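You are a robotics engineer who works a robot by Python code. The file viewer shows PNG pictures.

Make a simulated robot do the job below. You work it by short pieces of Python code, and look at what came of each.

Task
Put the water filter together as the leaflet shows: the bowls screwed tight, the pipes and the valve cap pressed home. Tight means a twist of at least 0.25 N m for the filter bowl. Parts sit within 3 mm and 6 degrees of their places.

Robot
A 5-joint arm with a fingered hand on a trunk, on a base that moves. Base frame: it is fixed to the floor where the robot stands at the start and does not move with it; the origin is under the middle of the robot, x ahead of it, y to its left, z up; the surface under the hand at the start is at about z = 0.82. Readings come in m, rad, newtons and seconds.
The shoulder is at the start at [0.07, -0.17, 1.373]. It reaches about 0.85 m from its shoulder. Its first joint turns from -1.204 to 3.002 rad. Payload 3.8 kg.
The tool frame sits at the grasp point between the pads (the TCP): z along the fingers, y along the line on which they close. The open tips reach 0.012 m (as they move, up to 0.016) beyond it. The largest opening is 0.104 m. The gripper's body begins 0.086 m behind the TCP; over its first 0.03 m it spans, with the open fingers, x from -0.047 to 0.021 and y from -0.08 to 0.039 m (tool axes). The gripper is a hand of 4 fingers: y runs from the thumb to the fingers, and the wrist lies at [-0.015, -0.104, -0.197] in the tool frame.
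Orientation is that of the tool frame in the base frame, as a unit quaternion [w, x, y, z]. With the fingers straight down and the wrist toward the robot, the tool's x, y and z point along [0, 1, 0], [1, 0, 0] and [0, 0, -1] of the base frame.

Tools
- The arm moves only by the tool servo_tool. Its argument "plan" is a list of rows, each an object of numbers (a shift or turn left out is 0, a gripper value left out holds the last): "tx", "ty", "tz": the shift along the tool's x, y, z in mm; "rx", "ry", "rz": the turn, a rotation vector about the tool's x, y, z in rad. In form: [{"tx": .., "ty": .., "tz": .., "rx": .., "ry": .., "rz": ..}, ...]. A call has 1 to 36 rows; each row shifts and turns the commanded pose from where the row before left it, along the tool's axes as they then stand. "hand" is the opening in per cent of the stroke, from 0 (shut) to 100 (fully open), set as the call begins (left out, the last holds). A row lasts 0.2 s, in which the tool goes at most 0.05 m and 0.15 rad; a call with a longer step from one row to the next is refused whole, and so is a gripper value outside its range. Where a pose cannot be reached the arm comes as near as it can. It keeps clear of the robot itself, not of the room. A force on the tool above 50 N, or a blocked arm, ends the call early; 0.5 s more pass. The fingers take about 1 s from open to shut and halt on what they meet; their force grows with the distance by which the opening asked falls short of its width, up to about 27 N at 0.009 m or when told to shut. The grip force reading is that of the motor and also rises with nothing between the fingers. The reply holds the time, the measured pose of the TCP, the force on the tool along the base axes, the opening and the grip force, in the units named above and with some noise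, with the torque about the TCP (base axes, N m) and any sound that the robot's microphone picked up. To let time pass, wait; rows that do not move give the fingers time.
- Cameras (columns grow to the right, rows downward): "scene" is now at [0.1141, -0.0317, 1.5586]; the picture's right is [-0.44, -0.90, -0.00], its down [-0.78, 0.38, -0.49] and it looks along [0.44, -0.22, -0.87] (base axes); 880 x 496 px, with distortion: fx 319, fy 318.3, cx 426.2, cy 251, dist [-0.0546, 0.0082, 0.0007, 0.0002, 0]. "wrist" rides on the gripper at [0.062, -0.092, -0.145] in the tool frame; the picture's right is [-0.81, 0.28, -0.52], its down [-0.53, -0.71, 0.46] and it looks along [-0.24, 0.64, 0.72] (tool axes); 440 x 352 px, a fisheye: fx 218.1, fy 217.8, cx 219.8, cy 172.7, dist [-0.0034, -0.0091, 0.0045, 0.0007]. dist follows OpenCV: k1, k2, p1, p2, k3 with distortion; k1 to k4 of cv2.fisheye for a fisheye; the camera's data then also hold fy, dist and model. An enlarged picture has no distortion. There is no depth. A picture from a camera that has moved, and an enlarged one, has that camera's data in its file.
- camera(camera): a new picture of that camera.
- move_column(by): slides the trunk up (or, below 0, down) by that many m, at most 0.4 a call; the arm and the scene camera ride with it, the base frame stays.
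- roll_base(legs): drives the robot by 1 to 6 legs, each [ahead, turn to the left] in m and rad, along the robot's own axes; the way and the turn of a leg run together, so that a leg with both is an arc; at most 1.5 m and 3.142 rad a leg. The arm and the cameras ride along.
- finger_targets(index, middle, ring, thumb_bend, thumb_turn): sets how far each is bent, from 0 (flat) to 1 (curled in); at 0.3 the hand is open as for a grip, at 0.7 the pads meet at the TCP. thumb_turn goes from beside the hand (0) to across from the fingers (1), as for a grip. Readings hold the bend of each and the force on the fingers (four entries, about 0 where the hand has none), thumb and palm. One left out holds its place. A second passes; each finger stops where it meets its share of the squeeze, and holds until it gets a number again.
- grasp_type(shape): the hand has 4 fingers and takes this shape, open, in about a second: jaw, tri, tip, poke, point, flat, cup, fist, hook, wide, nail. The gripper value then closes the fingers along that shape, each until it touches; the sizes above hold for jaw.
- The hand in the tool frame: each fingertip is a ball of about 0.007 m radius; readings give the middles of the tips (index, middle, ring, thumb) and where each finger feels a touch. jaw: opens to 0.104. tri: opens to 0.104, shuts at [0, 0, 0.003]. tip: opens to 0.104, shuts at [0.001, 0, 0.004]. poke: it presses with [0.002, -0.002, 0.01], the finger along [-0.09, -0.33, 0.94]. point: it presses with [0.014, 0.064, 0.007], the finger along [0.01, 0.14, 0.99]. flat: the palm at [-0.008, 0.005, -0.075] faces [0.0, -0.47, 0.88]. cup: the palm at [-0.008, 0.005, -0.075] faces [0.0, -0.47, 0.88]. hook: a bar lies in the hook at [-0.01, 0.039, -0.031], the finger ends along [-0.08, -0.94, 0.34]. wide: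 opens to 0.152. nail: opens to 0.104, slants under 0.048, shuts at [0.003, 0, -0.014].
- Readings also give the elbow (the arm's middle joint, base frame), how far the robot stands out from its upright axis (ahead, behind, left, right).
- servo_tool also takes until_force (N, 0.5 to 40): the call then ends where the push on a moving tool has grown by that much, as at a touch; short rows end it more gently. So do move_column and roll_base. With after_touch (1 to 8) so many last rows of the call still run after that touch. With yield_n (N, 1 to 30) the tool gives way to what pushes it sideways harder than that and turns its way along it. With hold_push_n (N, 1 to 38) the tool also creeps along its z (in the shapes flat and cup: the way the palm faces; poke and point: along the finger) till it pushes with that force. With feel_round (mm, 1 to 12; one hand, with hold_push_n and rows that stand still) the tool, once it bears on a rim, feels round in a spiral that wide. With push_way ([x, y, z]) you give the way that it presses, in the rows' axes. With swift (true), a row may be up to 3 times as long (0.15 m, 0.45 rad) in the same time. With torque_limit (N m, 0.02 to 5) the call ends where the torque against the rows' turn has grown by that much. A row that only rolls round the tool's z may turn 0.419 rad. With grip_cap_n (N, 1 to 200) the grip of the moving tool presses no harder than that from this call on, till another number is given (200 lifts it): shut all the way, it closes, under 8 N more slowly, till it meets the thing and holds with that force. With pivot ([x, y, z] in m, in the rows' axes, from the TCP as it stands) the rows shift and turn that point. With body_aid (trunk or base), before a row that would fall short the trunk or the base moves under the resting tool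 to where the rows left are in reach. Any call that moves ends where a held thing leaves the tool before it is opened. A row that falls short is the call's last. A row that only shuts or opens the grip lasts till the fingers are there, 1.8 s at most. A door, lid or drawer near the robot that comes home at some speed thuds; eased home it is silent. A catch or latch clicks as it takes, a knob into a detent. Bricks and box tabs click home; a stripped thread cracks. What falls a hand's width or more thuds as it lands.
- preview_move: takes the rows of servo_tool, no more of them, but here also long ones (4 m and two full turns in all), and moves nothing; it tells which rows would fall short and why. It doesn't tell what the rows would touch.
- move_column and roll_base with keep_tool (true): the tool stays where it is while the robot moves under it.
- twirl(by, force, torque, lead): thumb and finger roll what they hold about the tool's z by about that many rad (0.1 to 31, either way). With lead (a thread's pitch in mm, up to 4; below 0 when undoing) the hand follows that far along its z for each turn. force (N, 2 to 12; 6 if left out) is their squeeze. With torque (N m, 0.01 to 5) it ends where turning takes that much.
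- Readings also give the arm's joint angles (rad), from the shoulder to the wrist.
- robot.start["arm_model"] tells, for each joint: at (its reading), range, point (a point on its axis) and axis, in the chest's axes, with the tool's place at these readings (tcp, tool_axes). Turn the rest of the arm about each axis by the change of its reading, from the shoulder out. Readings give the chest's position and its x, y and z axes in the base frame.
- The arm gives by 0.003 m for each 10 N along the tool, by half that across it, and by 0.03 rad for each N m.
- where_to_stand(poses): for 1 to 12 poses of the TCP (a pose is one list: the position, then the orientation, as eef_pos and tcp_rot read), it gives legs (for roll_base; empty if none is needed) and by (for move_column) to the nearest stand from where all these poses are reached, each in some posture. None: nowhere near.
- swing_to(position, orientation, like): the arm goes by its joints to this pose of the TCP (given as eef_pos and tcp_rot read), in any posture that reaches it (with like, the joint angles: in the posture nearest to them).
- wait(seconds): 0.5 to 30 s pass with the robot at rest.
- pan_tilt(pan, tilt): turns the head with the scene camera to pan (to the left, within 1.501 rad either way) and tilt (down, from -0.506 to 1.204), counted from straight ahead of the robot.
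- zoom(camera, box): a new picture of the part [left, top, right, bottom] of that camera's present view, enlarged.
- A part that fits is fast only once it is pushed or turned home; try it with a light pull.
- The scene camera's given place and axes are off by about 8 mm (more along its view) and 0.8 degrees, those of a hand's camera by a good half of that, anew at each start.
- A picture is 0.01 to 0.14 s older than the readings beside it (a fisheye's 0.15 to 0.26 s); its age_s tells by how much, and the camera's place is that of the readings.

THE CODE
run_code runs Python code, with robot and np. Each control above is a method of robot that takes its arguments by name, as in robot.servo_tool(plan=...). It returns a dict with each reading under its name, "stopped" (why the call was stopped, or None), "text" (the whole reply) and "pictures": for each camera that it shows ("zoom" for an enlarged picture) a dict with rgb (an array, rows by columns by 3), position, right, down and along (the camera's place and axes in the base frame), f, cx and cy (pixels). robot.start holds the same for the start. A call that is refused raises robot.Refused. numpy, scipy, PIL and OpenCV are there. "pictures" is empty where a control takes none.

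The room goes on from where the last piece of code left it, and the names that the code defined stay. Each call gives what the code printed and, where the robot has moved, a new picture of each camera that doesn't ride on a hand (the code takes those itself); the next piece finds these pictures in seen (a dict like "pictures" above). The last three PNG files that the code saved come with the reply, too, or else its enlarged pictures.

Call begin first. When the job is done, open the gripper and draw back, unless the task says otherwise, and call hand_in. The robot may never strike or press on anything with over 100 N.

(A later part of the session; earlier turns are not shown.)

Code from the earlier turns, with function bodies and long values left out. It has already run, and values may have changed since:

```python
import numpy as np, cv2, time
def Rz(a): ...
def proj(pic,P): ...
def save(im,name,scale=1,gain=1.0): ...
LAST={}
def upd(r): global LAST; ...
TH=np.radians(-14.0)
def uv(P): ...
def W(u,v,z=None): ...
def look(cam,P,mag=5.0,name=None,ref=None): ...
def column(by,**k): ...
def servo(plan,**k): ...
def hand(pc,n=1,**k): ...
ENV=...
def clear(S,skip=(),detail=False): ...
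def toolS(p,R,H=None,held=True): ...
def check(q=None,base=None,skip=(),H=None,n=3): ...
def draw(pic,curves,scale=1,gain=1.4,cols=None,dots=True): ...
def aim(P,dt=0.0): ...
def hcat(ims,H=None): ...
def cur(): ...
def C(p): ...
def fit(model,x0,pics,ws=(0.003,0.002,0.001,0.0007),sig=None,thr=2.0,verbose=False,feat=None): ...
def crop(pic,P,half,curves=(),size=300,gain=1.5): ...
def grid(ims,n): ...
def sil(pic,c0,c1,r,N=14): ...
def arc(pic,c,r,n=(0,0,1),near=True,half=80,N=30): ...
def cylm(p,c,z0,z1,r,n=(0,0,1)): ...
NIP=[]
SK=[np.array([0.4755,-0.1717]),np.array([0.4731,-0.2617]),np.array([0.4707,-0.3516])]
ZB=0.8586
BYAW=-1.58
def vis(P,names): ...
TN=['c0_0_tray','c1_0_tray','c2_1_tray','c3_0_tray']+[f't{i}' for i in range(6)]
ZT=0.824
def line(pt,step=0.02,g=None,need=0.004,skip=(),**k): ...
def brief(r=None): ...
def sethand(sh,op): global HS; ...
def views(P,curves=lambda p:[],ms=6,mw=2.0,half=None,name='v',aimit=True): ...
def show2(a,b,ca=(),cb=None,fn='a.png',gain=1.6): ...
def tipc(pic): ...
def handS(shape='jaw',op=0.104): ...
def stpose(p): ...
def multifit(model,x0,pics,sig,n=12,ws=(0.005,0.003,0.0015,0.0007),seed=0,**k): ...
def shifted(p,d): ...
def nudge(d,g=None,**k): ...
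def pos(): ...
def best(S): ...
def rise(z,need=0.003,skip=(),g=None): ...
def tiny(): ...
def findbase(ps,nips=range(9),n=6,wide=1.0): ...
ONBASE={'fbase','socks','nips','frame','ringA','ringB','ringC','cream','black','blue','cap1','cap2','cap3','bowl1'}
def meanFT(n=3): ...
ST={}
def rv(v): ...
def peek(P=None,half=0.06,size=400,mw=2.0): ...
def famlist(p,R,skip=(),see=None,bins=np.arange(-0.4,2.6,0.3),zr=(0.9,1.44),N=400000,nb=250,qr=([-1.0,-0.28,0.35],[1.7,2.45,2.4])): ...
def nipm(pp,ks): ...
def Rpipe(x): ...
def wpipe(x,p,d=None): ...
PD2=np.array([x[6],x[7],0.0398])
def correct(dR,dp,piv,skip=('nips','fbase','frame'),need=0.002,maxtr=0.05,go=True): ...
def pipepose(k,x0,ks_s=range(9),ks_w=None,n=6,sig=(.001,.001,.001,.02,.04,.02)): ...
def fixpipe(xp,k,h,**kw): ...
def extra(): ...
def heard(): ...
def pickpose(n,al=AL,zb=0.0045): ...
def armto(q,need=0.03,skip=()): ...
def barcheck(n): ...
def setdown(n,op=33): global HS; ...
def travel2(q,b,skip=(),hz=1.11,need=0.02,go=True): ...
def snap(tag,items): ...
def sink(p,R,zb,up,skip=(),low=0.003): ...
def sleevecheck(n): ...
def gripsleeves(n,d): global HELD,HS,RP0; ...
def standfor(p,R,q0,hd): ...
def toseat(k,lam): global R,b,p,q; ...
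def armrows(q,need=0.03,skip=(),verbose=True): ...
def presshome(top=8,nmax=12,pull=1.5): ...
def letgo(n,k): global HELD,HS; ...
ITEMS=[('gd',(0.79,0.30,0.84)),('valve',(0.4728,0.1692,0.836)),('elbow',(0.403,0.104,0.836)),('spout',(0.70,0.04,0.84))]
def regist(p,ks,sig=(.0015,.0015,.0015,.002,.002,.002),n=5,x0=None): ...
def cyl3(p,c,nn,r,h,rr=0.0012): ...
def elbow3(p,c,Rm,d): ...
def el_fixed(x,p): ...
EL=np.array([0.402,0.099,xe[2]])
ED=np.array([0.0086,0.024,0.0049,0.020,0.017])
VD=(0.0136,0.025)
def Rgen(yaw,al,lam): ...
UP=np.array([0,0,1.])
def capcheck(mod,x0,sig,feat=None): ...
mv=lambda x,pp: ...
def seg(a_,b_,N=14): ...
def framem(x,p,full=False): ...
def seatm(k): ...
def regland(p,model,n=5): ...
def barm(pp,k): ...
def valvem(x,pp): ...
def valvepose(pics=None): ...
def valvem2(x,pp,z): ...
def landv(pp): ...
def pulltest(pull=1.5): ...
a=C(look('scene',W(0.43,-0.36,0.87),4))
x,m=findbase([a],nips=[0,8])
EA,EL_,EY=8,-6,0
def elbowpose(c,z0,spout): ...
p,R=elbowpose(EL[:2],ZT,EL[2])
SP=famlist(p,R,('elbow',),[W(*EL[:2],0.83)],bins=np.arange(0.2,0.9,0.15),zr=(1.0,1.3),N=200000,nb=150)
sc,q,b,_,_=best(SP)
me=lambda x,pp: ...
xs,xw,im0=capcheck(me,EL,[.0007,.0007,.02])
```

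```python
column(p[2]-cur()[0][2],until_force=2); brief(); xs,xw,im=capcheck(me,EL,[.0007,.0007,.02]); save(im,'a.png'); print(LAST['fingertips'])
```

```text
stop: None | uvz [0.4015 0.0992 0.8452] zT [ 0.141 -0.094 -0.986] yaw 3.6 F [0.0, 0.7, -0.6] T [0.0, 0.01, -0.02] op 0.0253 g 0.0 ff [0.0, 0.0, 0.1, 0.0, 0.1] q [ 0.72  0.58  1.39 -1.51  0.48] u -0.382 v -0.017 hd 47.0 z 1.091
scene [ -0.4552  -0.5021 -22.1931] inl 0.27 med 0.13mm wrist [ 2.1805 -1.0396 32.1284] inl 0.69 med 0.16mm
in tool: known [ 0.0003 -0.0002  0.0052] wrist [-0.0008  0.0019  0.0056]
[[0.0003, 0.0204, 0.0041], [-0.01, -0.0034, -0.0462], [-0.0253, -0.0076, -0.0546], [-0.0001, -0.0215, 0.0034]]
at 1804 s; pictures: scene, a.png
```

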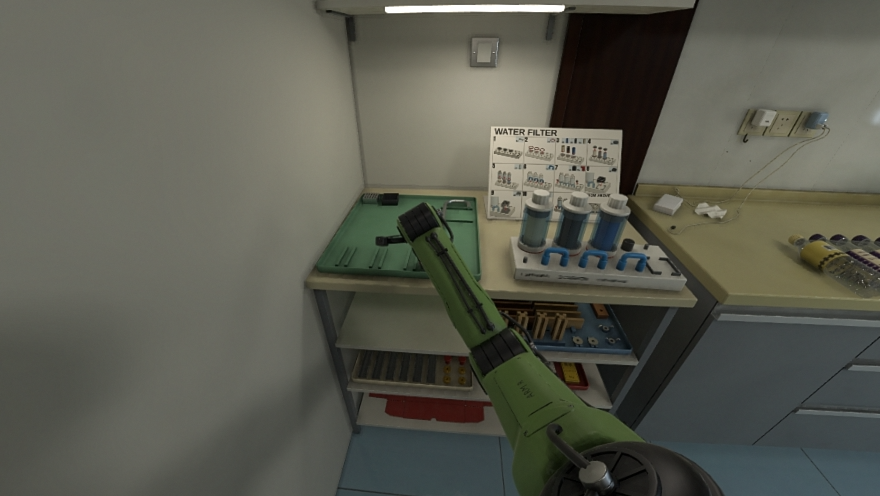

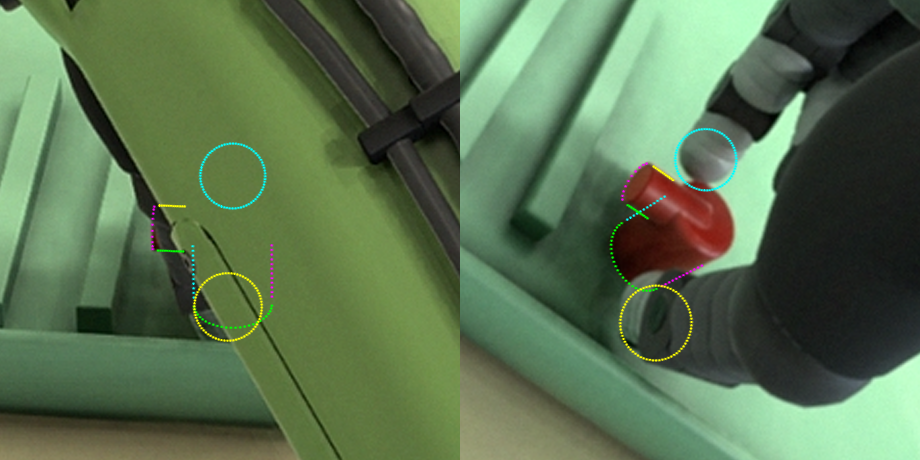

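```python
nudge([0,-0.0013,0])
servo([{}]*8,hand=0,grip_cap_n=4); brief(); print(LAST['fingertips'])
RE0=cur()[1].T@Rz(TH+EL[2])
def heldel(x,pp):
    P,Rr=stpose(pp); Rm=Rr@RE0@rv(x[3:]); return elbow3(pp,P+Rr@x[:3]-Rm[:,2]*0.0165,Rm,ED)[:6]
if LAST.get('touch') and all(abs(t[0])<0.0025 for t in LAST['touch'] if t):
    column(0.003); upd(robot.wait(seconds=2)); brief()
bw=C(look('wrist',cur()[0],3)); xh=multifit(heldel,[0.0015,0.0012,0.004,0,0,0],[bw],[.001,.001,.001,.05,.05,.06],n=10,ws=(0.002,0.001,0.0006)); print(xh[:3]*1e3,np.degrees(xh[3:]),fit.info)
save(crop(bw,cur()[0],0.035,heldel(xh,bw),520,2.0),'a.png')
```

```text
stop: None | uvz [0.4017 0.0991 0.8456] zT [ 0.141 -0.094 -0.986] yaw 3.6 F [0.1, -0.09, 0.3] T [0.0, 0.02, 0.02] op 0.0114 g 3.6 ff [4.7, 0.0, 0.0, 0.0, 4.7] q [ 0.72  0.58  1.39 -1.51  0.48] u -0.381 v -0.017 hd 47.0 z 1.091
    touch [[0.001, 0.01, 0.0038], None, None, [0.0013, -0.0082, 0.0039]]
[[0.0007, 0.015, 0.0036], [-0.0082, -0.0032, -0.0551], [-0.0242, -0.0065, -0.0619], [-0.0001, -0.0129, 0.0032]]
stop: None | uvz [0.4029 0.0981 0.8478] zT [ 0.14  -0.096 -0.986] yaw 3.7 F [-0.05, -0.03, -0.17] T [-0.01, 0.0, 0.01] op 0.0114 g 4.1 ff [4.6, 0.1, 0.0, 0.1, 4.6] q [ 0.72  0.58  1.39 -1.51  0.48] u -0.382 v -0.015 hd 47.0 z 1.095
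    touch [[0.0009, 0.01, 0.0042], None, None, [0.0006, -0.008, 0.0047]]
[ 0.445   5.7215 10.0634] [ 4.1249 -1.4992  2.9519] inl 0.75 med 0.05mm
at 1809 s; pictures: scene, a.png
```

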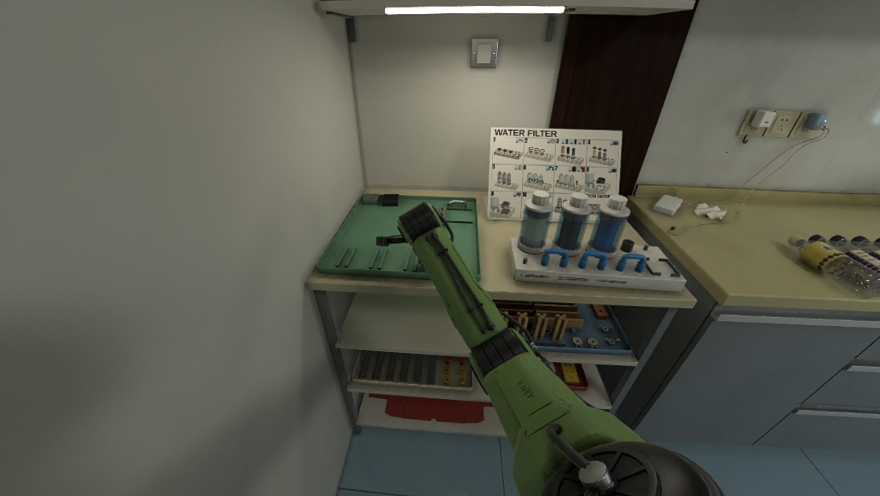

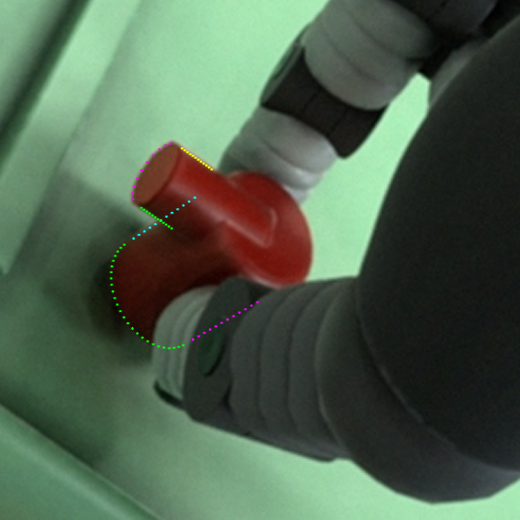

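```python
del ENV['elbow']; HELD=np.array([(0.001,0.001,0.010,0.0087),(0.001,0.001,0.002,0.0087),(0.013,0.001,0.0,0.006)]); HS=handS('tip',0.012)
column(0.02); rise(1.03); brief()
p,R=elbowpose(NIP[0],ZB,np.radians(90+BYAW-1)); SP=famlist(p,R,('nips','fbase'),[W(*NIP[0],0.865)],bins=np.arange(0.1,0.8,0.15),zr=(0.95,1.3),N=300000,nb=200)
sc,q,b,_,_=max(SP,key=lambda s:s[0]+s[4]*20)
travel2(q,b,hz=1.07,need=0.025); brief()
sink(p,R,b[3],0.024); aim(p); print(check())
a,bw=views(p+[0,0,0.005],ms=6,mw=1.8,aimit=False); show2(a,bw,nipm(a,(0,))+tipc(a),nipm(bw,(0,))+tipc(bw))
```

```text
stop: None | uvz [0.4017 0.0983 1.0308] zT [ 0.14  -0.096 -0.986] yaw 3.7 F [0.2, -0.1, -0.1] T [0.0, -0.01, 0.02] op 0.0095 g 3.9 ff [4.4, 0.0, 0.1, 0.0, 4.4] q [ 0.71  0.58  1.4  -1.51  0.48] u -0.381 v -0.017 hd 47.0 z 1.280
    touch [[0.0009, 0.0099, 0.0037], None, None, [0.0018, -0.0081, 0.0049]]
0 sc 2.69 [ 0.89  0.24  1.48 -1.6   0.07] u -0.326 v 0.033 hd 9.4 z 1.062 ('bowl1', 0.1298) vis 0.016
1 sc 2.87 [ 0.84  0.36  1.46 -1.57  0.19] u -0.354 v -0.026 hd 19.4 z 1.080 ('bowl1', 0.1298) vis 0.015
2 sc 2.89 [ 1.2   0.47  0.82 -1.28  0.09] u -0.459 v -0.011 hd 25.3 z 1.037 ('bowl1', 0.1298) vis 0.015
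3 sc 2.84 [ 1.25  0.56  0.94 -1.46  0.1 ] u -0.451 v -0.039 hd 30.8 z 0.975 ('bowl1', 0.1298) vis 0.014
travel TAD 0.039
stop: None | uvz [ 0.4025 -0.1513  1.0688] zT [ 0.129 -0.113 -0.985] yaw -3.5 F [0.7, 0.8, -0.7] T [0.07, 0.0, -0.02] op 0.0138 g 3.8 ff [4.1, 0.0, 0.0, 0.1, 4.0] q [ 1.2   0.48  0.82 -1.28  0.09] u -0.457 v -0.010 hd 25.0 z 1.230
    touch [[0.0012, 0.0103, 0.0038], None, None, [0.0022, -0.0073, 0.0031]]
stop: None | uvz [ 0.4023 -0.1467  0.9037] zT [ 0.138 -0.114 -0.984] yaw -2.6 F [0.4, 0.0, 0.8] T [-0.01, 0.0, 0.03] op 0.0138 g 4.2 ff [4.1, 0.0, 0.0, 0.0, 4.0] q [ 1.21  0.47  0.81 -1.27  0.08] u -0.460 v -0.010 hd 25.0 z 1.060
    touch [[0.0011, 0.0103, 0.0038], None, None, [0.0021, -0.0069, 0.0038]]
{'hand': [('bowl1', 0.0129), ('nips', 0.0146), ('cap3', 0.0231)], 'arm': [('bowl1', 0.1422), ('cap3', 0.158)], 'body': [('wallL', 0.1018)]}
at 1829 s; pictures: scene, a.png
```

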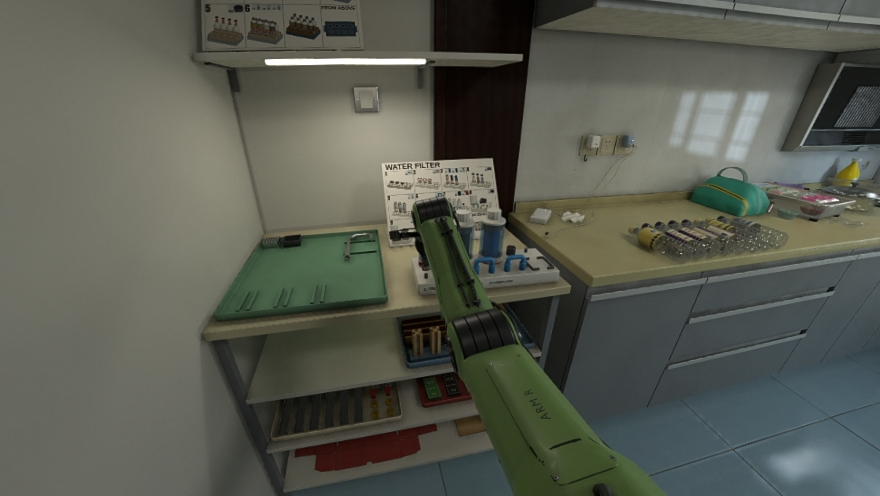

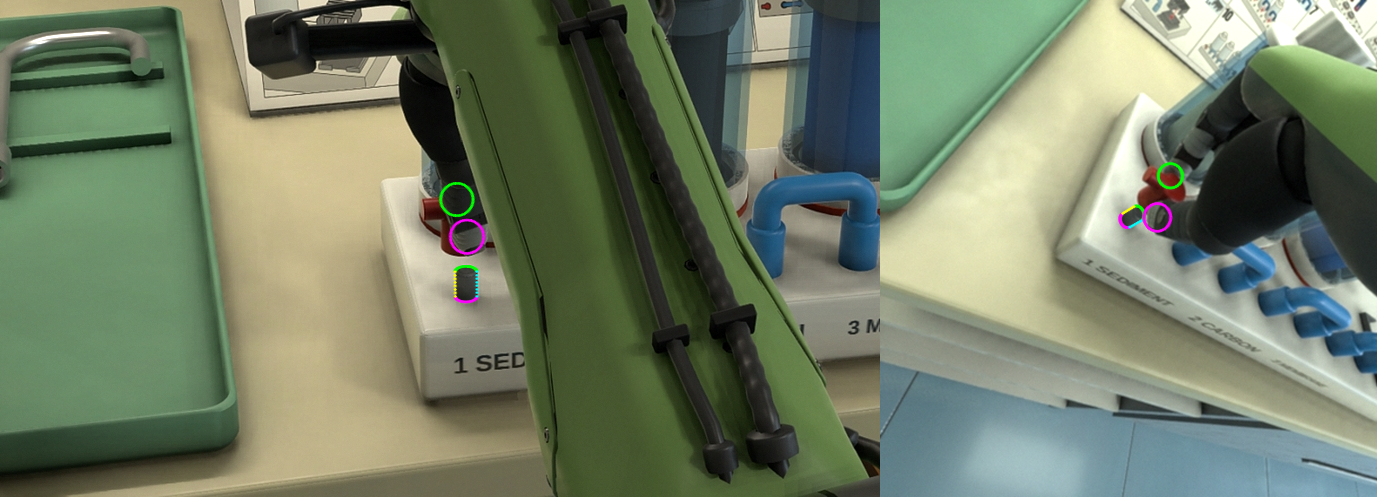

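```python
def sleevem(pp,j):
    f=W(*NIP[j],ZB); return [arc(pp,f,PD2[0],UP,True,80,20)]+sil(pp,f+UP*0.002,f+UP*0.012,PD2[0],8)
def lande(pp,top=True):
    o=cylm(pp,W(*NIP[0]),ZB,0.8713,0.00485)[(0 if top else 1):]*2
    if pp['cam']=='wrist': o+=[c for j in (2,3,4) for c in sleevem(pp,j)]+[arc(pp,W(*SK[0],ZB),0.036,UP,True,50,20)[:8]]
    return o
def elbw(x,pp):
    c=W(*x[:3]); Rm=Rpipe(x); r,h,rs,hs,L=ED; e,nn=Rm[:,0],Rm[:,2]
    A=arc(pp,c,r,nn,True,85,30); Ls=sil(pp,c+nn*0.002,c+nn*0.014,r,12); Sp=sil(pp,c+nn*hs+e*0.0105,c+nn*hs+e*(L-0.001),rs,12)
    En=arc(pp,c+nn*hs+e*L,rs,e,(pp['position']-(c+nn*hs+e*L))@e<0,75,14)
    u0=lambda X:proj(pp,X)[:,0].mean(); v0=lambda X:proj(pp,X)[:,1].mean()
    if pp['cam']=='scene': return [A,min(Ls,key=u0),En]+Sp
    Tp=arc(pp,c+nn*(h-0.0004),r-0.0004,nn,False,80,24)
    A=A[:20] if v0(A[:20])<v0(A[-20:]) else A[-20:]
    return [A,min(Ls,key=v0),En,Tp]+Sp
def elbowest(x0,pics=None,top=True,n=14):
    a,bw=pics or views(W(*NIP[0],ZB+0.02),ms=6,mw=1.8,aimit=False)
    a2=regland(a,lambda pp:lande(pp,top)); bw2=regland(bw,lambda pp:lande(pp,top))
    x=multifit(elbw,x0,[a2,bw2],[.001,.001,.001,.05,.05,.05],n=n,ws=(0.002,0.001,0.0006))
    print('elbow off',((x[:3]-np.r_[NIP[0],ZB])*1e3).round(1),'yaw %.1f roll %.1f pitch %.1f'%(np.degrees(x[3])-90-BYAW,*np.degrees(x[4:])),fit.info)
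    return x,hcat([crop(pp,W(*NIP[0],ZB+0.022),0.035,elbw(x,pp)+lande(pp,top),560,2.0) for pp in (a2,bw2)])
xe,im=elbowest(np.r_[NIP[0],ZB+0.024,np.radians(90+BYAW),0,0],(a,bw)); save(im,'a.png')
```

```text
reg scene [0.4 0.3 0. ] [0. 0. 0.] inl 0.99 med 0.05mm
  reg wrist [-2.7  2.3  6. ] [28.6 30.7 16.4] inl 0.76 med 0.15mm
elbow off [ 2.4  2.1 24.7] yaw 1.2 roll -1.8 pitch -3.3 inl 0.56 med 0.19mm
at 1829 s; pictures: a.png
```

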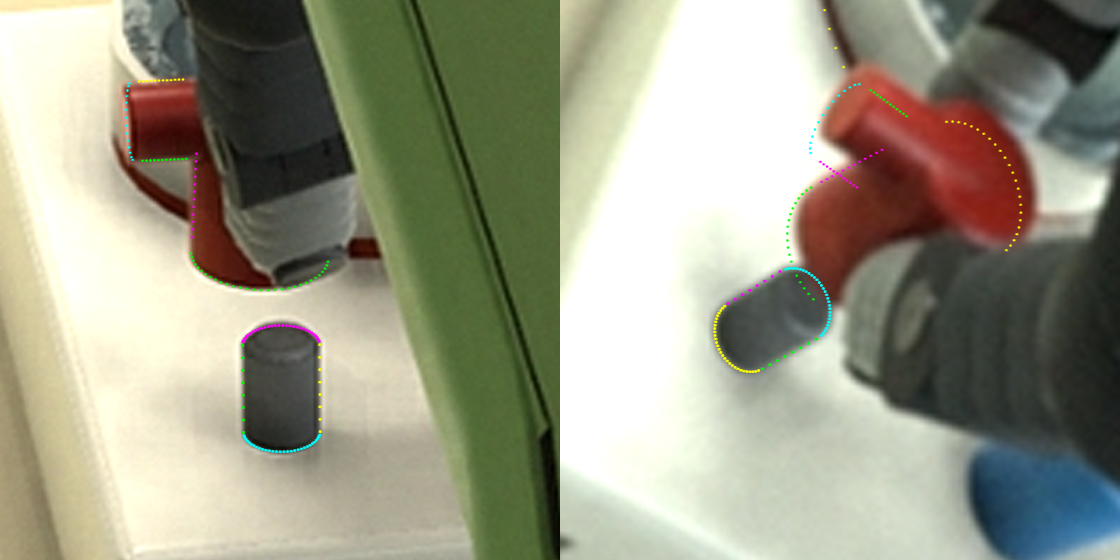

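```python
def regshift(p,cs,P):
    d=np.array(P)-p['position']; d/=np.linalg.norm(d); e1=np.cross(d,UP); e1/=np.linalg.norm(e1); e2=np.cross(d,e1); cs=[c for c in cs if np.isfinite(c).all()]
    x=multifit(lambda x,q:[c-x[0]*e1-x[1]*e2 for c in cs],np.zeros(2),[p],[.001,.001],n=5,ws=(0.003,0.0015,0.0006))
    print('  shift',p['cam'],(x*1e3).round(1),fit.info); return shifted(p,x[0]*e1+x[1]*e2)
def redness(im): return np.stack([np.clip((im[...,0]-im[...,1])/(im.sum(-1)+30.),0,0.3)*350,np.sqrt(im.mean(-1)+4)*6],-1)
def elbowest(x0,pics=None,top=True,n=24,sig=(.0015,.0015,.0015,.07,.06,.06)):
    a,bw=pics or views(W(*NIP[0],ZB+0.02),ms=6,mw=2.4,aimit=False)
    nm=lambda pp:cylm(pp,W(*NIP[0]),ZB,0.8713 if top else 0.867,0.00485)[(0 if top else 1):]
    a2,bw2=[regshift(pp,nm(pp),W(*NIP[0],ZB)) for pp in (a,bw)]
    x=multifit(elbw,x0,[a2,bw2],sig,n=n,ws=(0.003,0.0015,0.0006))
    print('elbow off',((x[:3]-np.r_[NIP[0],ZB])*1e3).round(1),'yaw %.1f roll %.1f pitch %.1f'%(np.degrees(x[3])-90-BYAW,*np.degrees(x[4:])),fit.info)
    return x,hcat([crop(pp,W(*NIP[0],ZB+0.022),0.035,elbw(x,pp)+nm(pp),560,2.0) for pp in (a2,bw2)])
xe,im=elbowest(np.r_[NIP[0]+[0.003,0.002],ZB+0.024,np.radians(90+BYAW),0,0]); save(im,'a.png'); print((pos()-np.r_[NIP[0],ZB])*1e3)
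```

```text
shift scene [-0.4 -0.2] inl 0.97 med 0.06mm
  shift wrist [-0.4  0.5] inl 0.80 med 0.10mm
elbow off [ 2.3  1.9 24.2] yaw 1.9 roll 1.6 pitch -1.8 inl 0.87 med 0.15mm
[-1.3015  1.0765 44.1998]
at 1829 s; pictures: a.png
```

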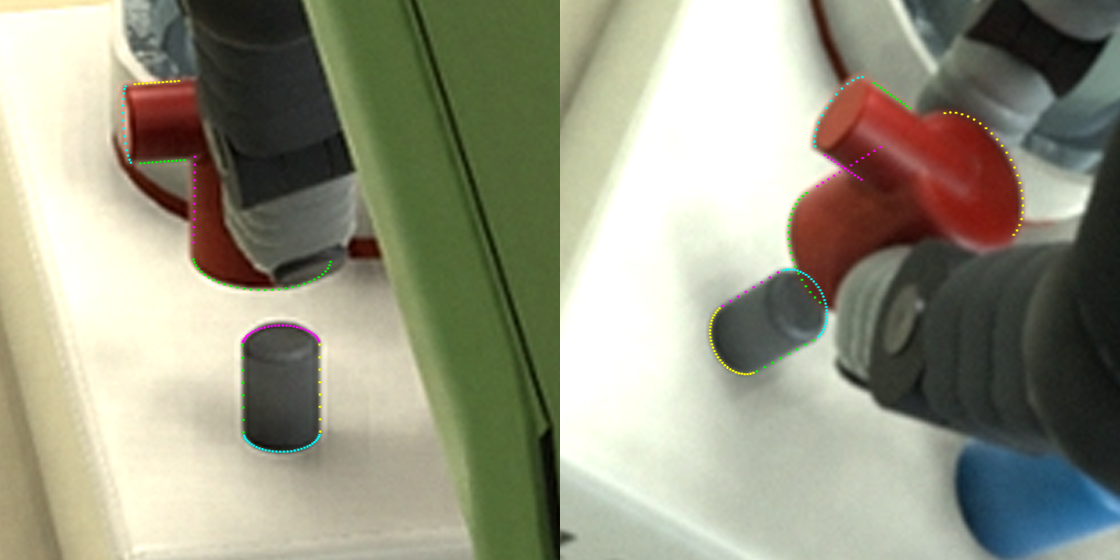

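```python
xt=np.r_[NIP[0],ZB+0.0175,xe[3]-np.radians(1.0),xe[4]*0.3,xe[5]*0.3]
x=correct(Rpipe(xt)@Rpipe(xe).T,W(*(xt[:3]-xe[:3])),W(*xe[:3]),maxtr=0.04,go=False)
if x[6]!=0:
    xt[3]=xe[3]; p_,R_=cur(); dR=Rpipe(xt)@Rpipe(xe).T
    line(p_+(dR-np.eye(3))@(p_-W(*xe[:3]))+W(*(xt[:3]-xe[:3])),g=(dR@R_).T@UP,need=None,step=0.004)
else: correct(Rpipe(xt)@Rpipe(xe).T,W(*(xt[:3]-xe[:3])),W(*xe[:3]),maxtr=0.04)
brief()
xe,im=elbowest(xt,top=False,sig=(.001,.001,.001,.04,.04,.04)); save(im,'a.png')
```

```text
correct: dq [-0.134  0.019  0.077  0.054  0.058] trunk 0.0400 turn 0.0151 res [-0.01 -0.   -0.    0.02 -0.01  0.03] [('bowl1', 0.0143)] [('bowl1', 0.143), ('cap3', 0.1582)]
stop: None | uvz [ 0.3996 -0.1467  0.8954] zT [ 0.158 -0.13  -0.979] yaw -2.1 F [0.7, -0.3, 0.1] T [-0.02, -0.01, 0.02] op 0.0138 g 3.8 ff [4.2, 0.1, 0.0, 0.1, 3.9] q [ 1.16  0.47  0.88 -1.28  0.08] u -0.460 v -0.010 hd 25.0 z 1.060
    touch [[0.0008, 0.01, 0.0042], None, None, [0.0021, -0.0068, 0.0037]]
  shift scene [-0.4 -0.3] inl 1.00 med 0.03mm
  shift wrist [ 0.4 -0.1] inl 1.00 med 0.04mm
elbow off [ 1.6 -0.5 16.7] yaw 2.0 roll 0.8 pitch -0.7 inl 0.79 med 0.13mm
at 1830 s; pictures: scene, a.png
```

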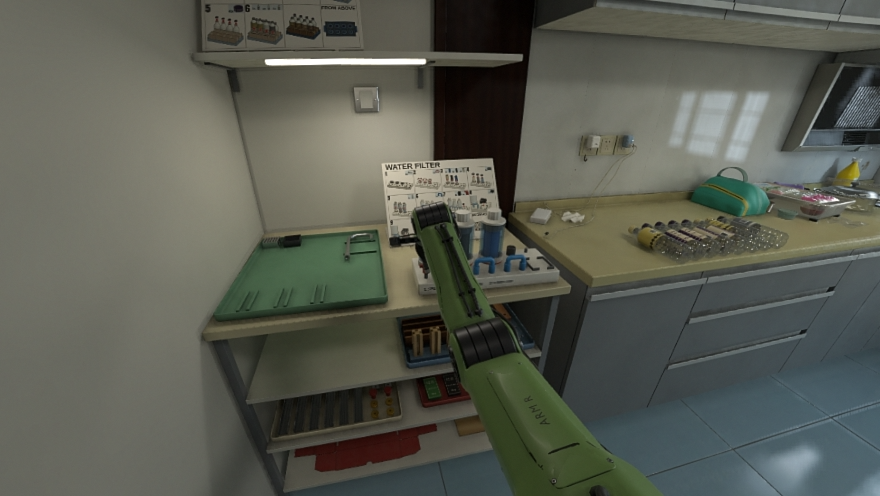

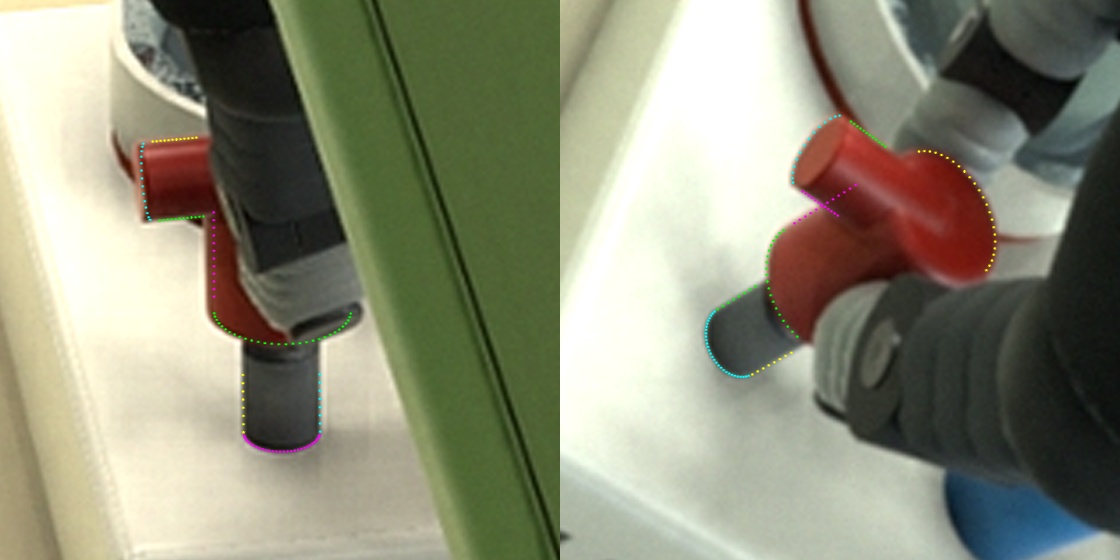

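```python
for i in range(2):
    xe2,im=elbowest(np.r_[NIP[0]+[0.0005,0.0002],ZB+0.0175,xe[3:]],top=False,sig=(.0008,.0006,.0008,.03,.03,.03),n=30)
save(im,'a.png')
```

```text
shift scene [-0.4 -0.3] inl 1.00 med 0.04mm
  shift wrist [ 0.4 -0.1] inl 1.00 med 0.04mm
elbow off [ 1.5 -0.5 16.8] yaw 2.0 roll 0.8 pitch -0.7 inl 0.77 med 0.12mm
  shift scene [-0.4 -0.3] inl 1.00 med 0.04mm
  shift wrist [ 0.4 -0.1] inl 1.00 med 0.04mm
elbow off [ 1.6 -0.5 16.8] yaw 2.0 roll 0.7 pitch -0.7 inl 0.76 med 0.13mm
at 1830 s; pictures: a.png
```

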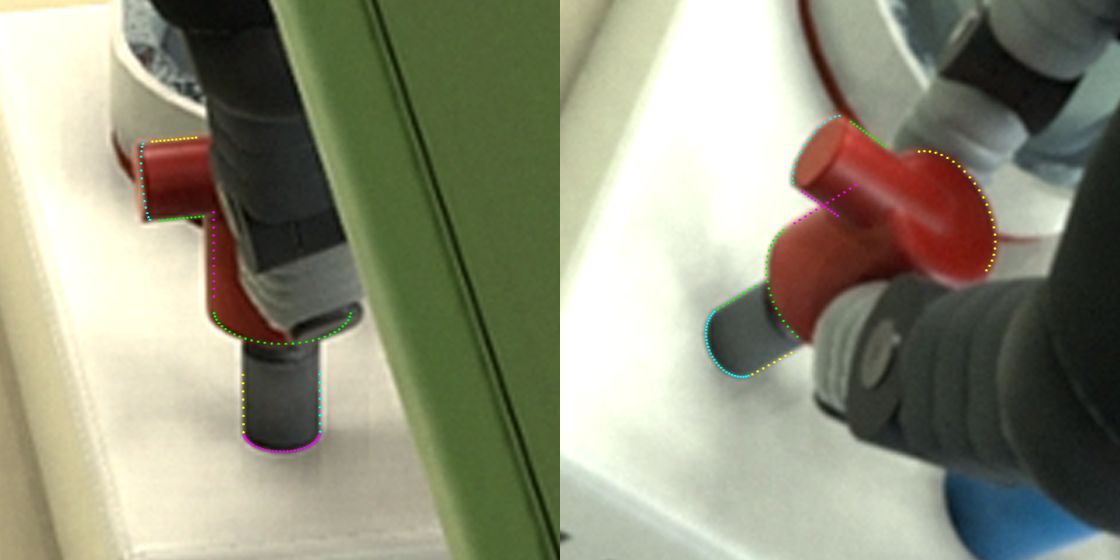

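```python
nudge([-0.0008,-0.0003,0]); z0=pos()[2]
for i in range(4):
    column(-0.002,until_force=2); st=LAST['stopped']; F,T=meanFT(1); print(i,pos().round(4),uv(F).round(2),st,LAST['touch'])
    if st or F[2]>0.8: break
a,bw,im=peek(W(*NIP[0],ZB+0.018),0.035,500,2.4); save(np.hstack([im[:500],im[500:]]),'a.png')
```

```text
0 [ 0.3985 -0.1473  0.8945] [ 0.02 -0.25 -0.2 ] None [[0.0012, 0.0103, 0.0042], None, None, [0.002, -0.0068, 0.0048]]
1 [ 0.3988 -0.1486  0.8918] [-0.05 -0.27 -0.2 ] None [[0.0016, 0.0095, 0.0039], None, None, [0.0018, -0.0067, 0.0041]]
2 [ 0.3994 -0.1484  0.8892] [-0.18  0.07 -0.52] None [[0.0015, 0.0105, 0.0042], None, None, [0.0022, -0.0074, 0.0044]]
3 [ 0.3991 -0.1481  0.8886] [ 0.22  0.26 -0.18] None [[0.0001, 0.0105, 0.0034], None, None, [0.0015, -0.0067, 0.0036]]
at 1835 s; pictures: scene, a.png
```

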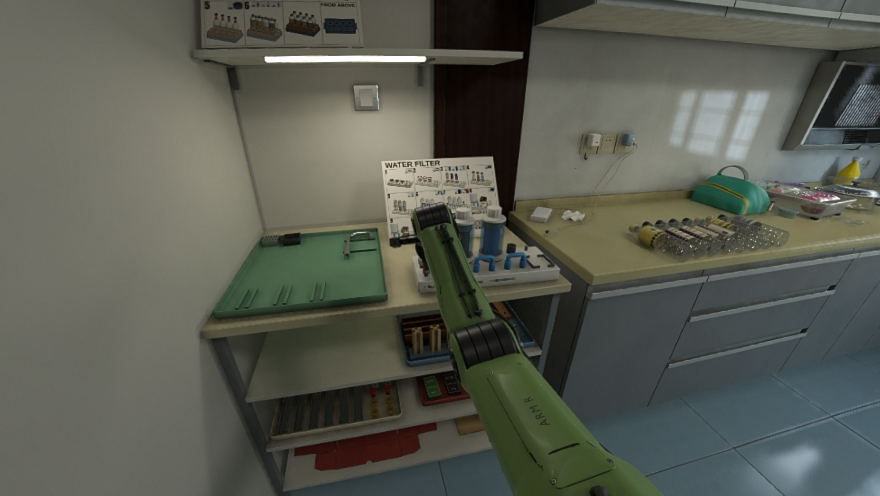

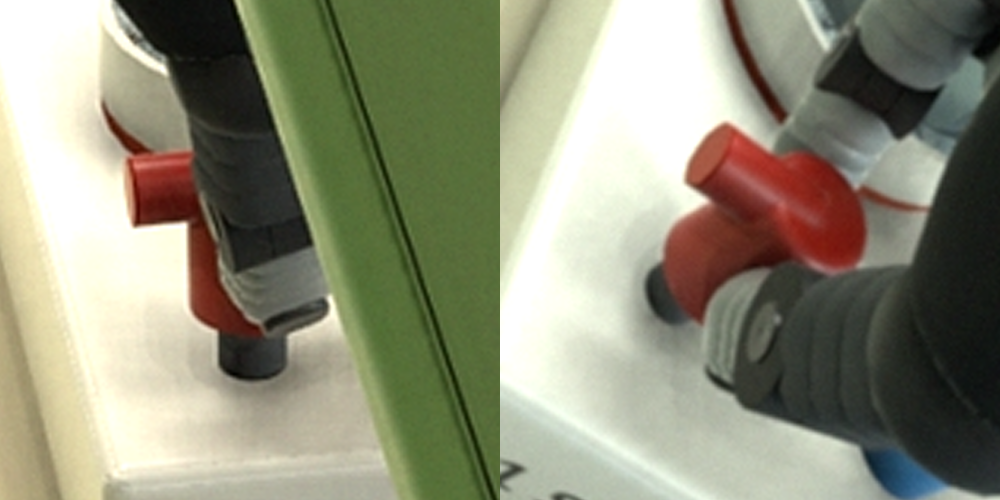

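```python
column(-0.0065,until_force=2); st=LAST['stopped']; F,T=meanFT(1); print(pos(),F,st,heard())
servo([{}]*4,hand=0,grip_cap_n=13); brief(); print(heard())
ok=False
for i in range(12):
    column(-0.001,until_force=10); h=heard(); st=LAST['stopped']; F,T=meanFT(1); h+=heard(); ok|=bool(h)
    print('press',pos()[2].round(4),uv(F).round(1),st,h,LAST['touch'])
    if st or F[2]>9 or (ok and F[2]>5) or np.hypot(*F[:2])>5: break
a,bw,im=peek(W(*NIP[0],ZB+0.014),0.035,500,2.4); save(np.hstack([im[:500],im[500:]]),'a.png')
```

```text
[ 0.3997 -0.1478  0.8814] [ 1.15 -0.79  0.4 ] None []
stop: None | uvz [ 0.3996 -0.1477  0.8814] zT [ 0.158 -0.13  -0.979] yaw -2.1 F [1.21, -0.2, 0.3] T [-0.03, -0.03, 0.01] op 0.0112 g 13.2 ff [12.8, 0.0, 0.0, 0.0, 11.5] q [ 1.16  0.47  0.88 -1.28  0.08] u -0.458 v -0.010 hd 25.0 z 1.045
    touch [[0.0007, 0.0103, 0.0037], None, None, [0.0016, -0.0065, 0.0038]]
[]
press 0.8806 [0.5 0.1 0.2] None [] [[0.0008, 0.0101, 0.0034], None, None, [0.0013, -0.0075, 0.0043]]
press 0.8807 [ 0.3 -0.1 -0.1] None [] [[0.0009, 0.0091, 0.0044], None, None, [0.0017, -0.007, 0.0041]]
press 0.878 [0.3 0.  0.2] None [] [[0.0008, 0.0102, 0.004], None, None, [0.001, -0.007, 0.0038]]
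press 0.8776 [ 2.3 -0.1  1.4] None [] [[0.0007, 0.0109, 0.0041], None, None, [0.001, -0.0061, 0.0046]]
press 0.8774 [ 1.2 -0.5  2.9] None [] [[0.0008, 0.0113, 0.0042], None, None, [0.001, -0.0075, 0.004]]
press 0.879 [ 1.7 -0.   2.8] None ['heard: snap'] [[0.0011, 0.0109, 0.0046], None, None, [0.0009, -0.0069, 0.0043]]
press 0.8789 [ 1.1 -0.4  3.1] None [] [[0.0005, 0.0109, 0.0039], None, None, [0.0011, -0.0075, 0.0036]]
press 0.8785 [ 2.8 -1.3  4.9] None [] [[0.0011, 0.0121, 0.0043], None, None, [0.0008, -0.006, 0.0024]]
press 0.8765 [ 1.6 -1.1  5.7] None [] [[0.0012, 0.0112, 0.0036], None, None, [0.0012, -0.0055, 0.0031]]
at 1848 s; pictures: scene, a.png
```

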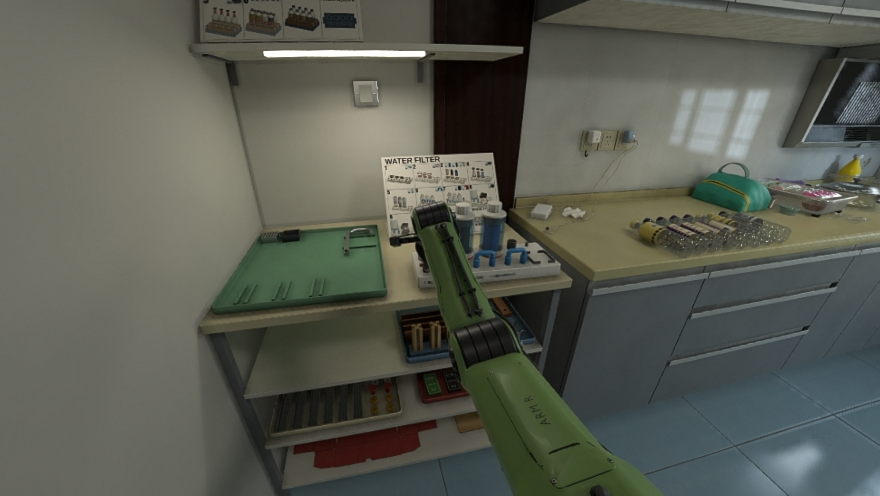

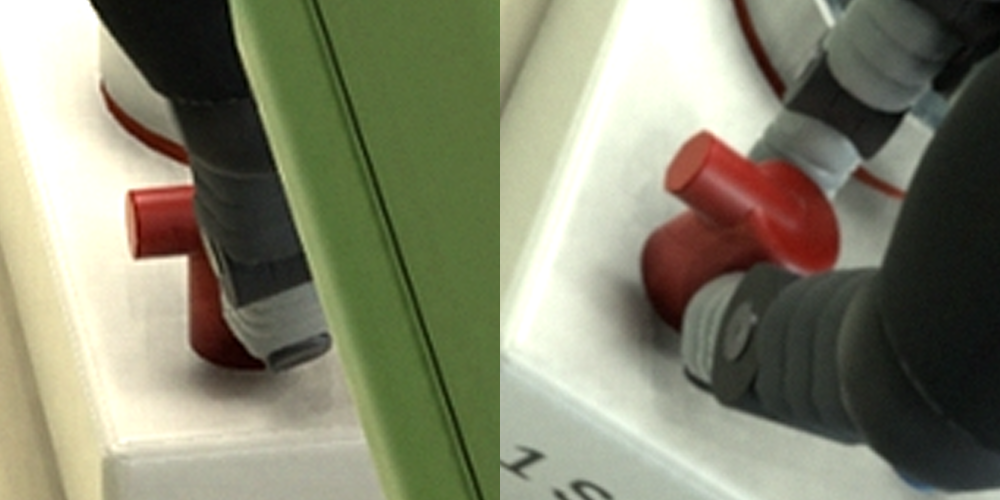

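```python
pulltest(1.2); column(-0.0015)
hand(21,4); brief(); HELD=np.zeros((0,4)); HS=handS('tip',0.022); column(0.03,until_force=2.5); brief()
bw=C(look('wrist',W(*NIP[0],ZB+0.012),2.6))
column(0.2); brief(); ENV['elbow']=[('cyl',*NIP[0],0.0087,ZB,ZB+0.024),('box',NIP[0][0]-0.005,NIP[0][0]+0.006,NIP[0][1],NIP[0][1]+0.017,ZB+0.015,ZB+0.025)]; ONBASE.add('elbow')
a=C(look('scene',W(*NIP[0],ZB+0.012),6))
me2=lambda x,pp:elbow3(pp,W(x[0],x[1],ZB),Rz(TH+x[2]),ED)[:6]; ims=[]
for pp in (a,bw):
    x=multifit(me2,np.r_[NIP[0],np.radians(90+BYAW)],[pp],[.001,.001,.05],n=8,ws=(0.002,0.001,0.0006)); print((x[:2]-NIP[0])*1e3,np.degrees(x[2])-90-BYAW,fit.info); ims.append(crop(pp,W(*NIP[0],ZB+0.012),0.03,me2(x,pp),420,1.8))
save(hcat(ims),'a.png')
snap('s4',[ITEMS[0],ITEMS[3]])
P=W(0.79,0.30,0.84); vs=[C(k_+'_gd') for k_ in ('s1','s2','s3','s4')]+vis(P,TN); print([uv(v['position']).round(2) for v in vs])
save(grid([crop(v,P,0.08,(),440,2.6) for v in vs[:9]],3),'b.png')
```

```text
pull 0.8767 [ 1.03 -2.39  4.41] []
pull 0.8769 [ 3.2  -2.91  2.89] []
pull 0.8772 [ 2.71 -2.56  1.34] []
pull 0.8783 [ 1.24 -2.33  0.69] []
pull 0.8785 [ 2.17 -3.26 -0.5 ] []
pull 0.8785 [ 2.2  -3.52 -1.89] []
stop: None | uvz [ 0.3991 -0.1479  0.8787] zT [ 0.157 -0.134 -0.978] yaw -2.2 F [0.34, -1.07, 0.15] T [0.02, -0.02, 0.0] op 0.0215 g 0.0 ff [0.2, 0.0, 0.1, 0.0, 0.1] q [ 1.16  0.47  0.88 -1.28  0.08] u -0.460 v -0.010 hd 25.0 z 1.041
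stop: None | uvz [ 0.3991 -0.1484  0.9086] zT [ 0.157 -0.134 -0.978] yaw -2.2 F [-0.1, -0.5, 0.7] T [0.0, 0.01, 0.0] op 0.0219 g 0.0 ff [0.0, 0.0, 0.0, 0.0, 0.0] q [ 1.16  0.47  0.88 -1.28  0.08] u -0.460 v -0.009 hd 25.0 z 1.069
stop: None | uvz [ 0.3995 -0.149   1.1083] zT [ 0.156 -0.136 -0.978] yaw -2.2 F [0.3, -0.2, 0.4] T [-0.01, 0.0, 0.0] op 0.0219 g 0.1 ff [0.1, 0.0, 0.1, 0.1, 0.0] q [ 1.16  0.47  0.88 -1.28  0.08] u -0.460 v -0.009 hd 25.0 z 1.270
[-0.6165 -0.2465] -0.9099788896421228 inl 0.90 med 0.07mm
[0.0804 0.1697] 1.1958272536917138 inl 0.80 med 0.06mm
[array([0.1 , 0.06, 1.44]), array([-0.25, -0.23,  1.4 ]), array([-0.23, -0.15,  1.4 ]), array([-0.32,  0.04,  1.51]), array([0.12, 0.06, 1.57]), array([0.13, 0.05, 1.48]), array([0.13, 0.01, 1.67]), array([-0.16, -0.04,  1.57]), array([0.01, 0.01, 1.56]), array([0.01, 0.01, 1.56]), array([0.01, 0.01, 1.56])]
at 1865 s; pictures: scene, a.png, b.png
```

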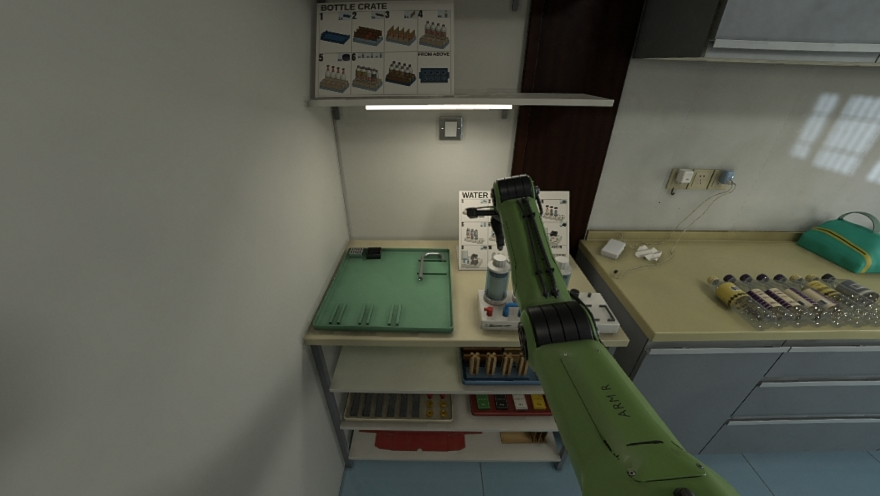

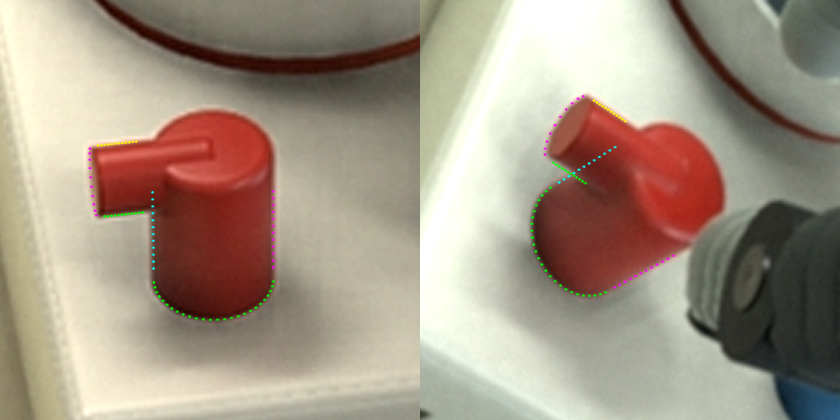

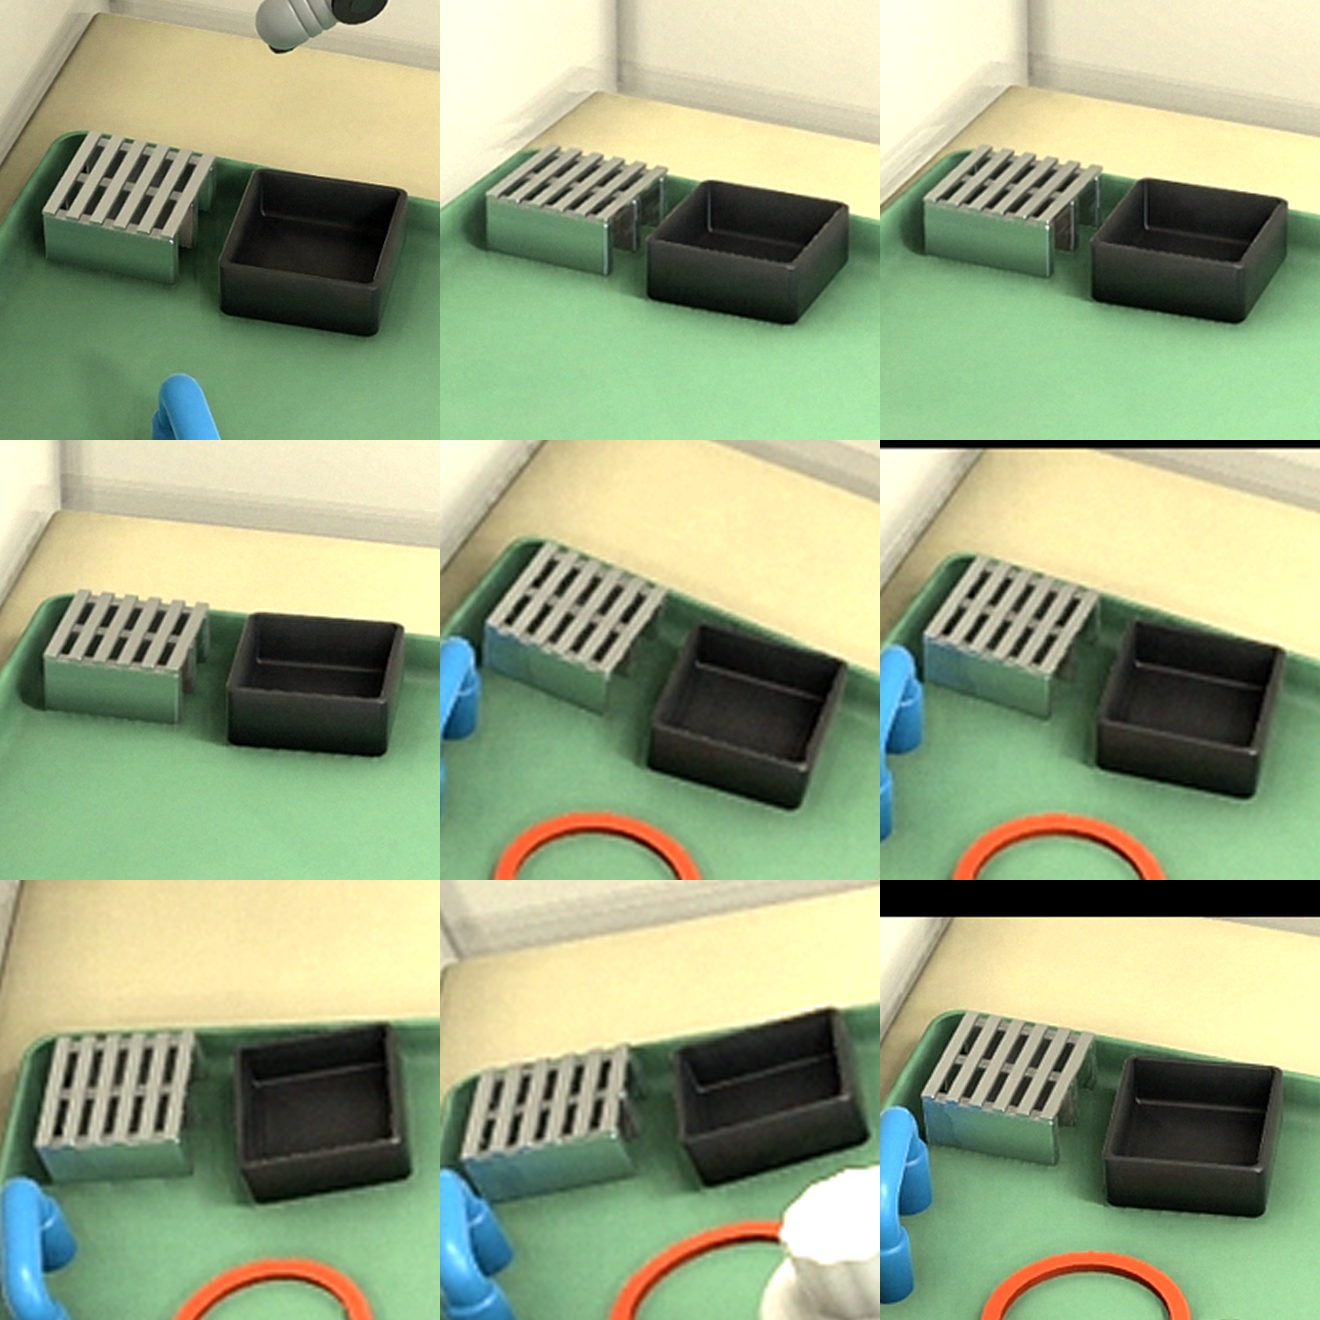

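```python
def box3(p,c,Rm,ha,hb,h,m=0.005,inner=None,N=16,allt=True):
    """outline and top edges of a box standing on c"""
    L=lambda a_,b_,z:c+Rm@[a_,b_,z]; cam=Rm.T@(p['position']-c); o=[]
    for s in (1,-1):
        fa=cam[0]*s>ha; fb=cam[1]*s>hb
        if fa: o+=[seg(L(s*ha,-hb+m,0),L(s*ha,hb-m,0),N)]
        if fb: o+=[seg(L(-ha+m,s*hb,0),L(ha-m,s*hb,0),N)]
        if allt or not fa: o+=[seg(L(s*ha,-hb+m,h),L(s*ha,hb-m,h),N)]
        if allt or not fb: o+=[seg(L(-ha+m,s*hb,h),L(ha-m,s*hb,h),N)]
    return o
def corner_sil(p,c,Rm,ha,hb,h,rc):
    o=[]; cs=[c+Rm@[sa*(ha-rc),sb*(hb-rc),0] for sa in (1,-1) for sb in (1,-1)]; nn=Rm[:,2]
    Ls=[l for k_ in cs for l in sil(p,k_+nn*0.002,k_+nn*(h-0.002),rc,12)]
    d=c-p['position']; e=np.cross(nn,d); f=lambda l:((l[0]-p['position'])@e)/((l[0]-p['position'])@(d-nn*(d@nn)))
    return [max(Ls,key=f),min(Ls,key=f)]
def dripm(x,p): 
    c=W(x[0],x[1],ZT); Rm=Rz(TH+x[2]); return box3(p,c,Rm,x[3],x[4],x[5],allt=False)+corner_sil(p,c,Rm,x[3],x[4],x[5],0.003)
vs=[v for v in vs[:9]]
use=[vs[i] for i in (0,2,3,5,6,8)]
xd=multifit(dripm,[0.790,0.264,np.radians(6),0.029,0.029,0.024],use,[.0015,.0015,.04,.001,.001,.001],n=8,ws=(0.003,0.0015,0.0006)); print(xd,np.degrees(xd[2]),fit.info)
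def gratem(x,p):
    c=W(x[0],x[1],ZT); Rm=Rz(TH+x[2]); ha,hb,h=x[3:6]; L=lambda a_,b_,z:c+Rm@[a_,b_,z]
    return [seg(L(-ha,-hb+0.004,0),L(-ha,hb-0.004,0)),seg(L(-ha+0.004,hb,h),L(ha-0.004,hb,h)),seg(L(-ha+0.004,-hb,h-0.002),L(ha-0.004,-hb,h-0.002)),seg(L(-ha,hb,0.003),L(-ha,hb,h-0.003),10),seg(L(-ha,-hb,0.003),L(-ha,-hb,h-0.003),10),seg(L(-ha,-hb+0.002,h-0.001),L(-ha,hb-0.002,h-0.001))]
xg=multifit(gratem,[0.795,0.3385,np.radians(0),0.026,0.025,0.026],use,[.0015,.0015,.04,.001,.001,.001],n=8,ws=(0.003,0.0015,0.0006)); print(xg,np.degrees(xg[2]),fit.info)
save(grid([crop(v,P,0.075,dripm(xd,v)+gratem(xg,v)+[box3(v,W(xg[0],xg[1],ZT),Rz(TH+xg[2]),*xg[3:6])[0]],660,2.4) for v in (use[0],use[1],use[4],use[5])],2),'a.png')
```

```text
[0.7884 0.264  0.07   0.0273 0.0288 0.0242] 4.009468651607708 inl 0.49 med 0.31mm
[0.7939 0.3382 0.0043 0.0265 0.0221 0.0243] 0.24820045031566687 inl 0.63 med 0.20mm
at 1865 s; pictures: a.png
```

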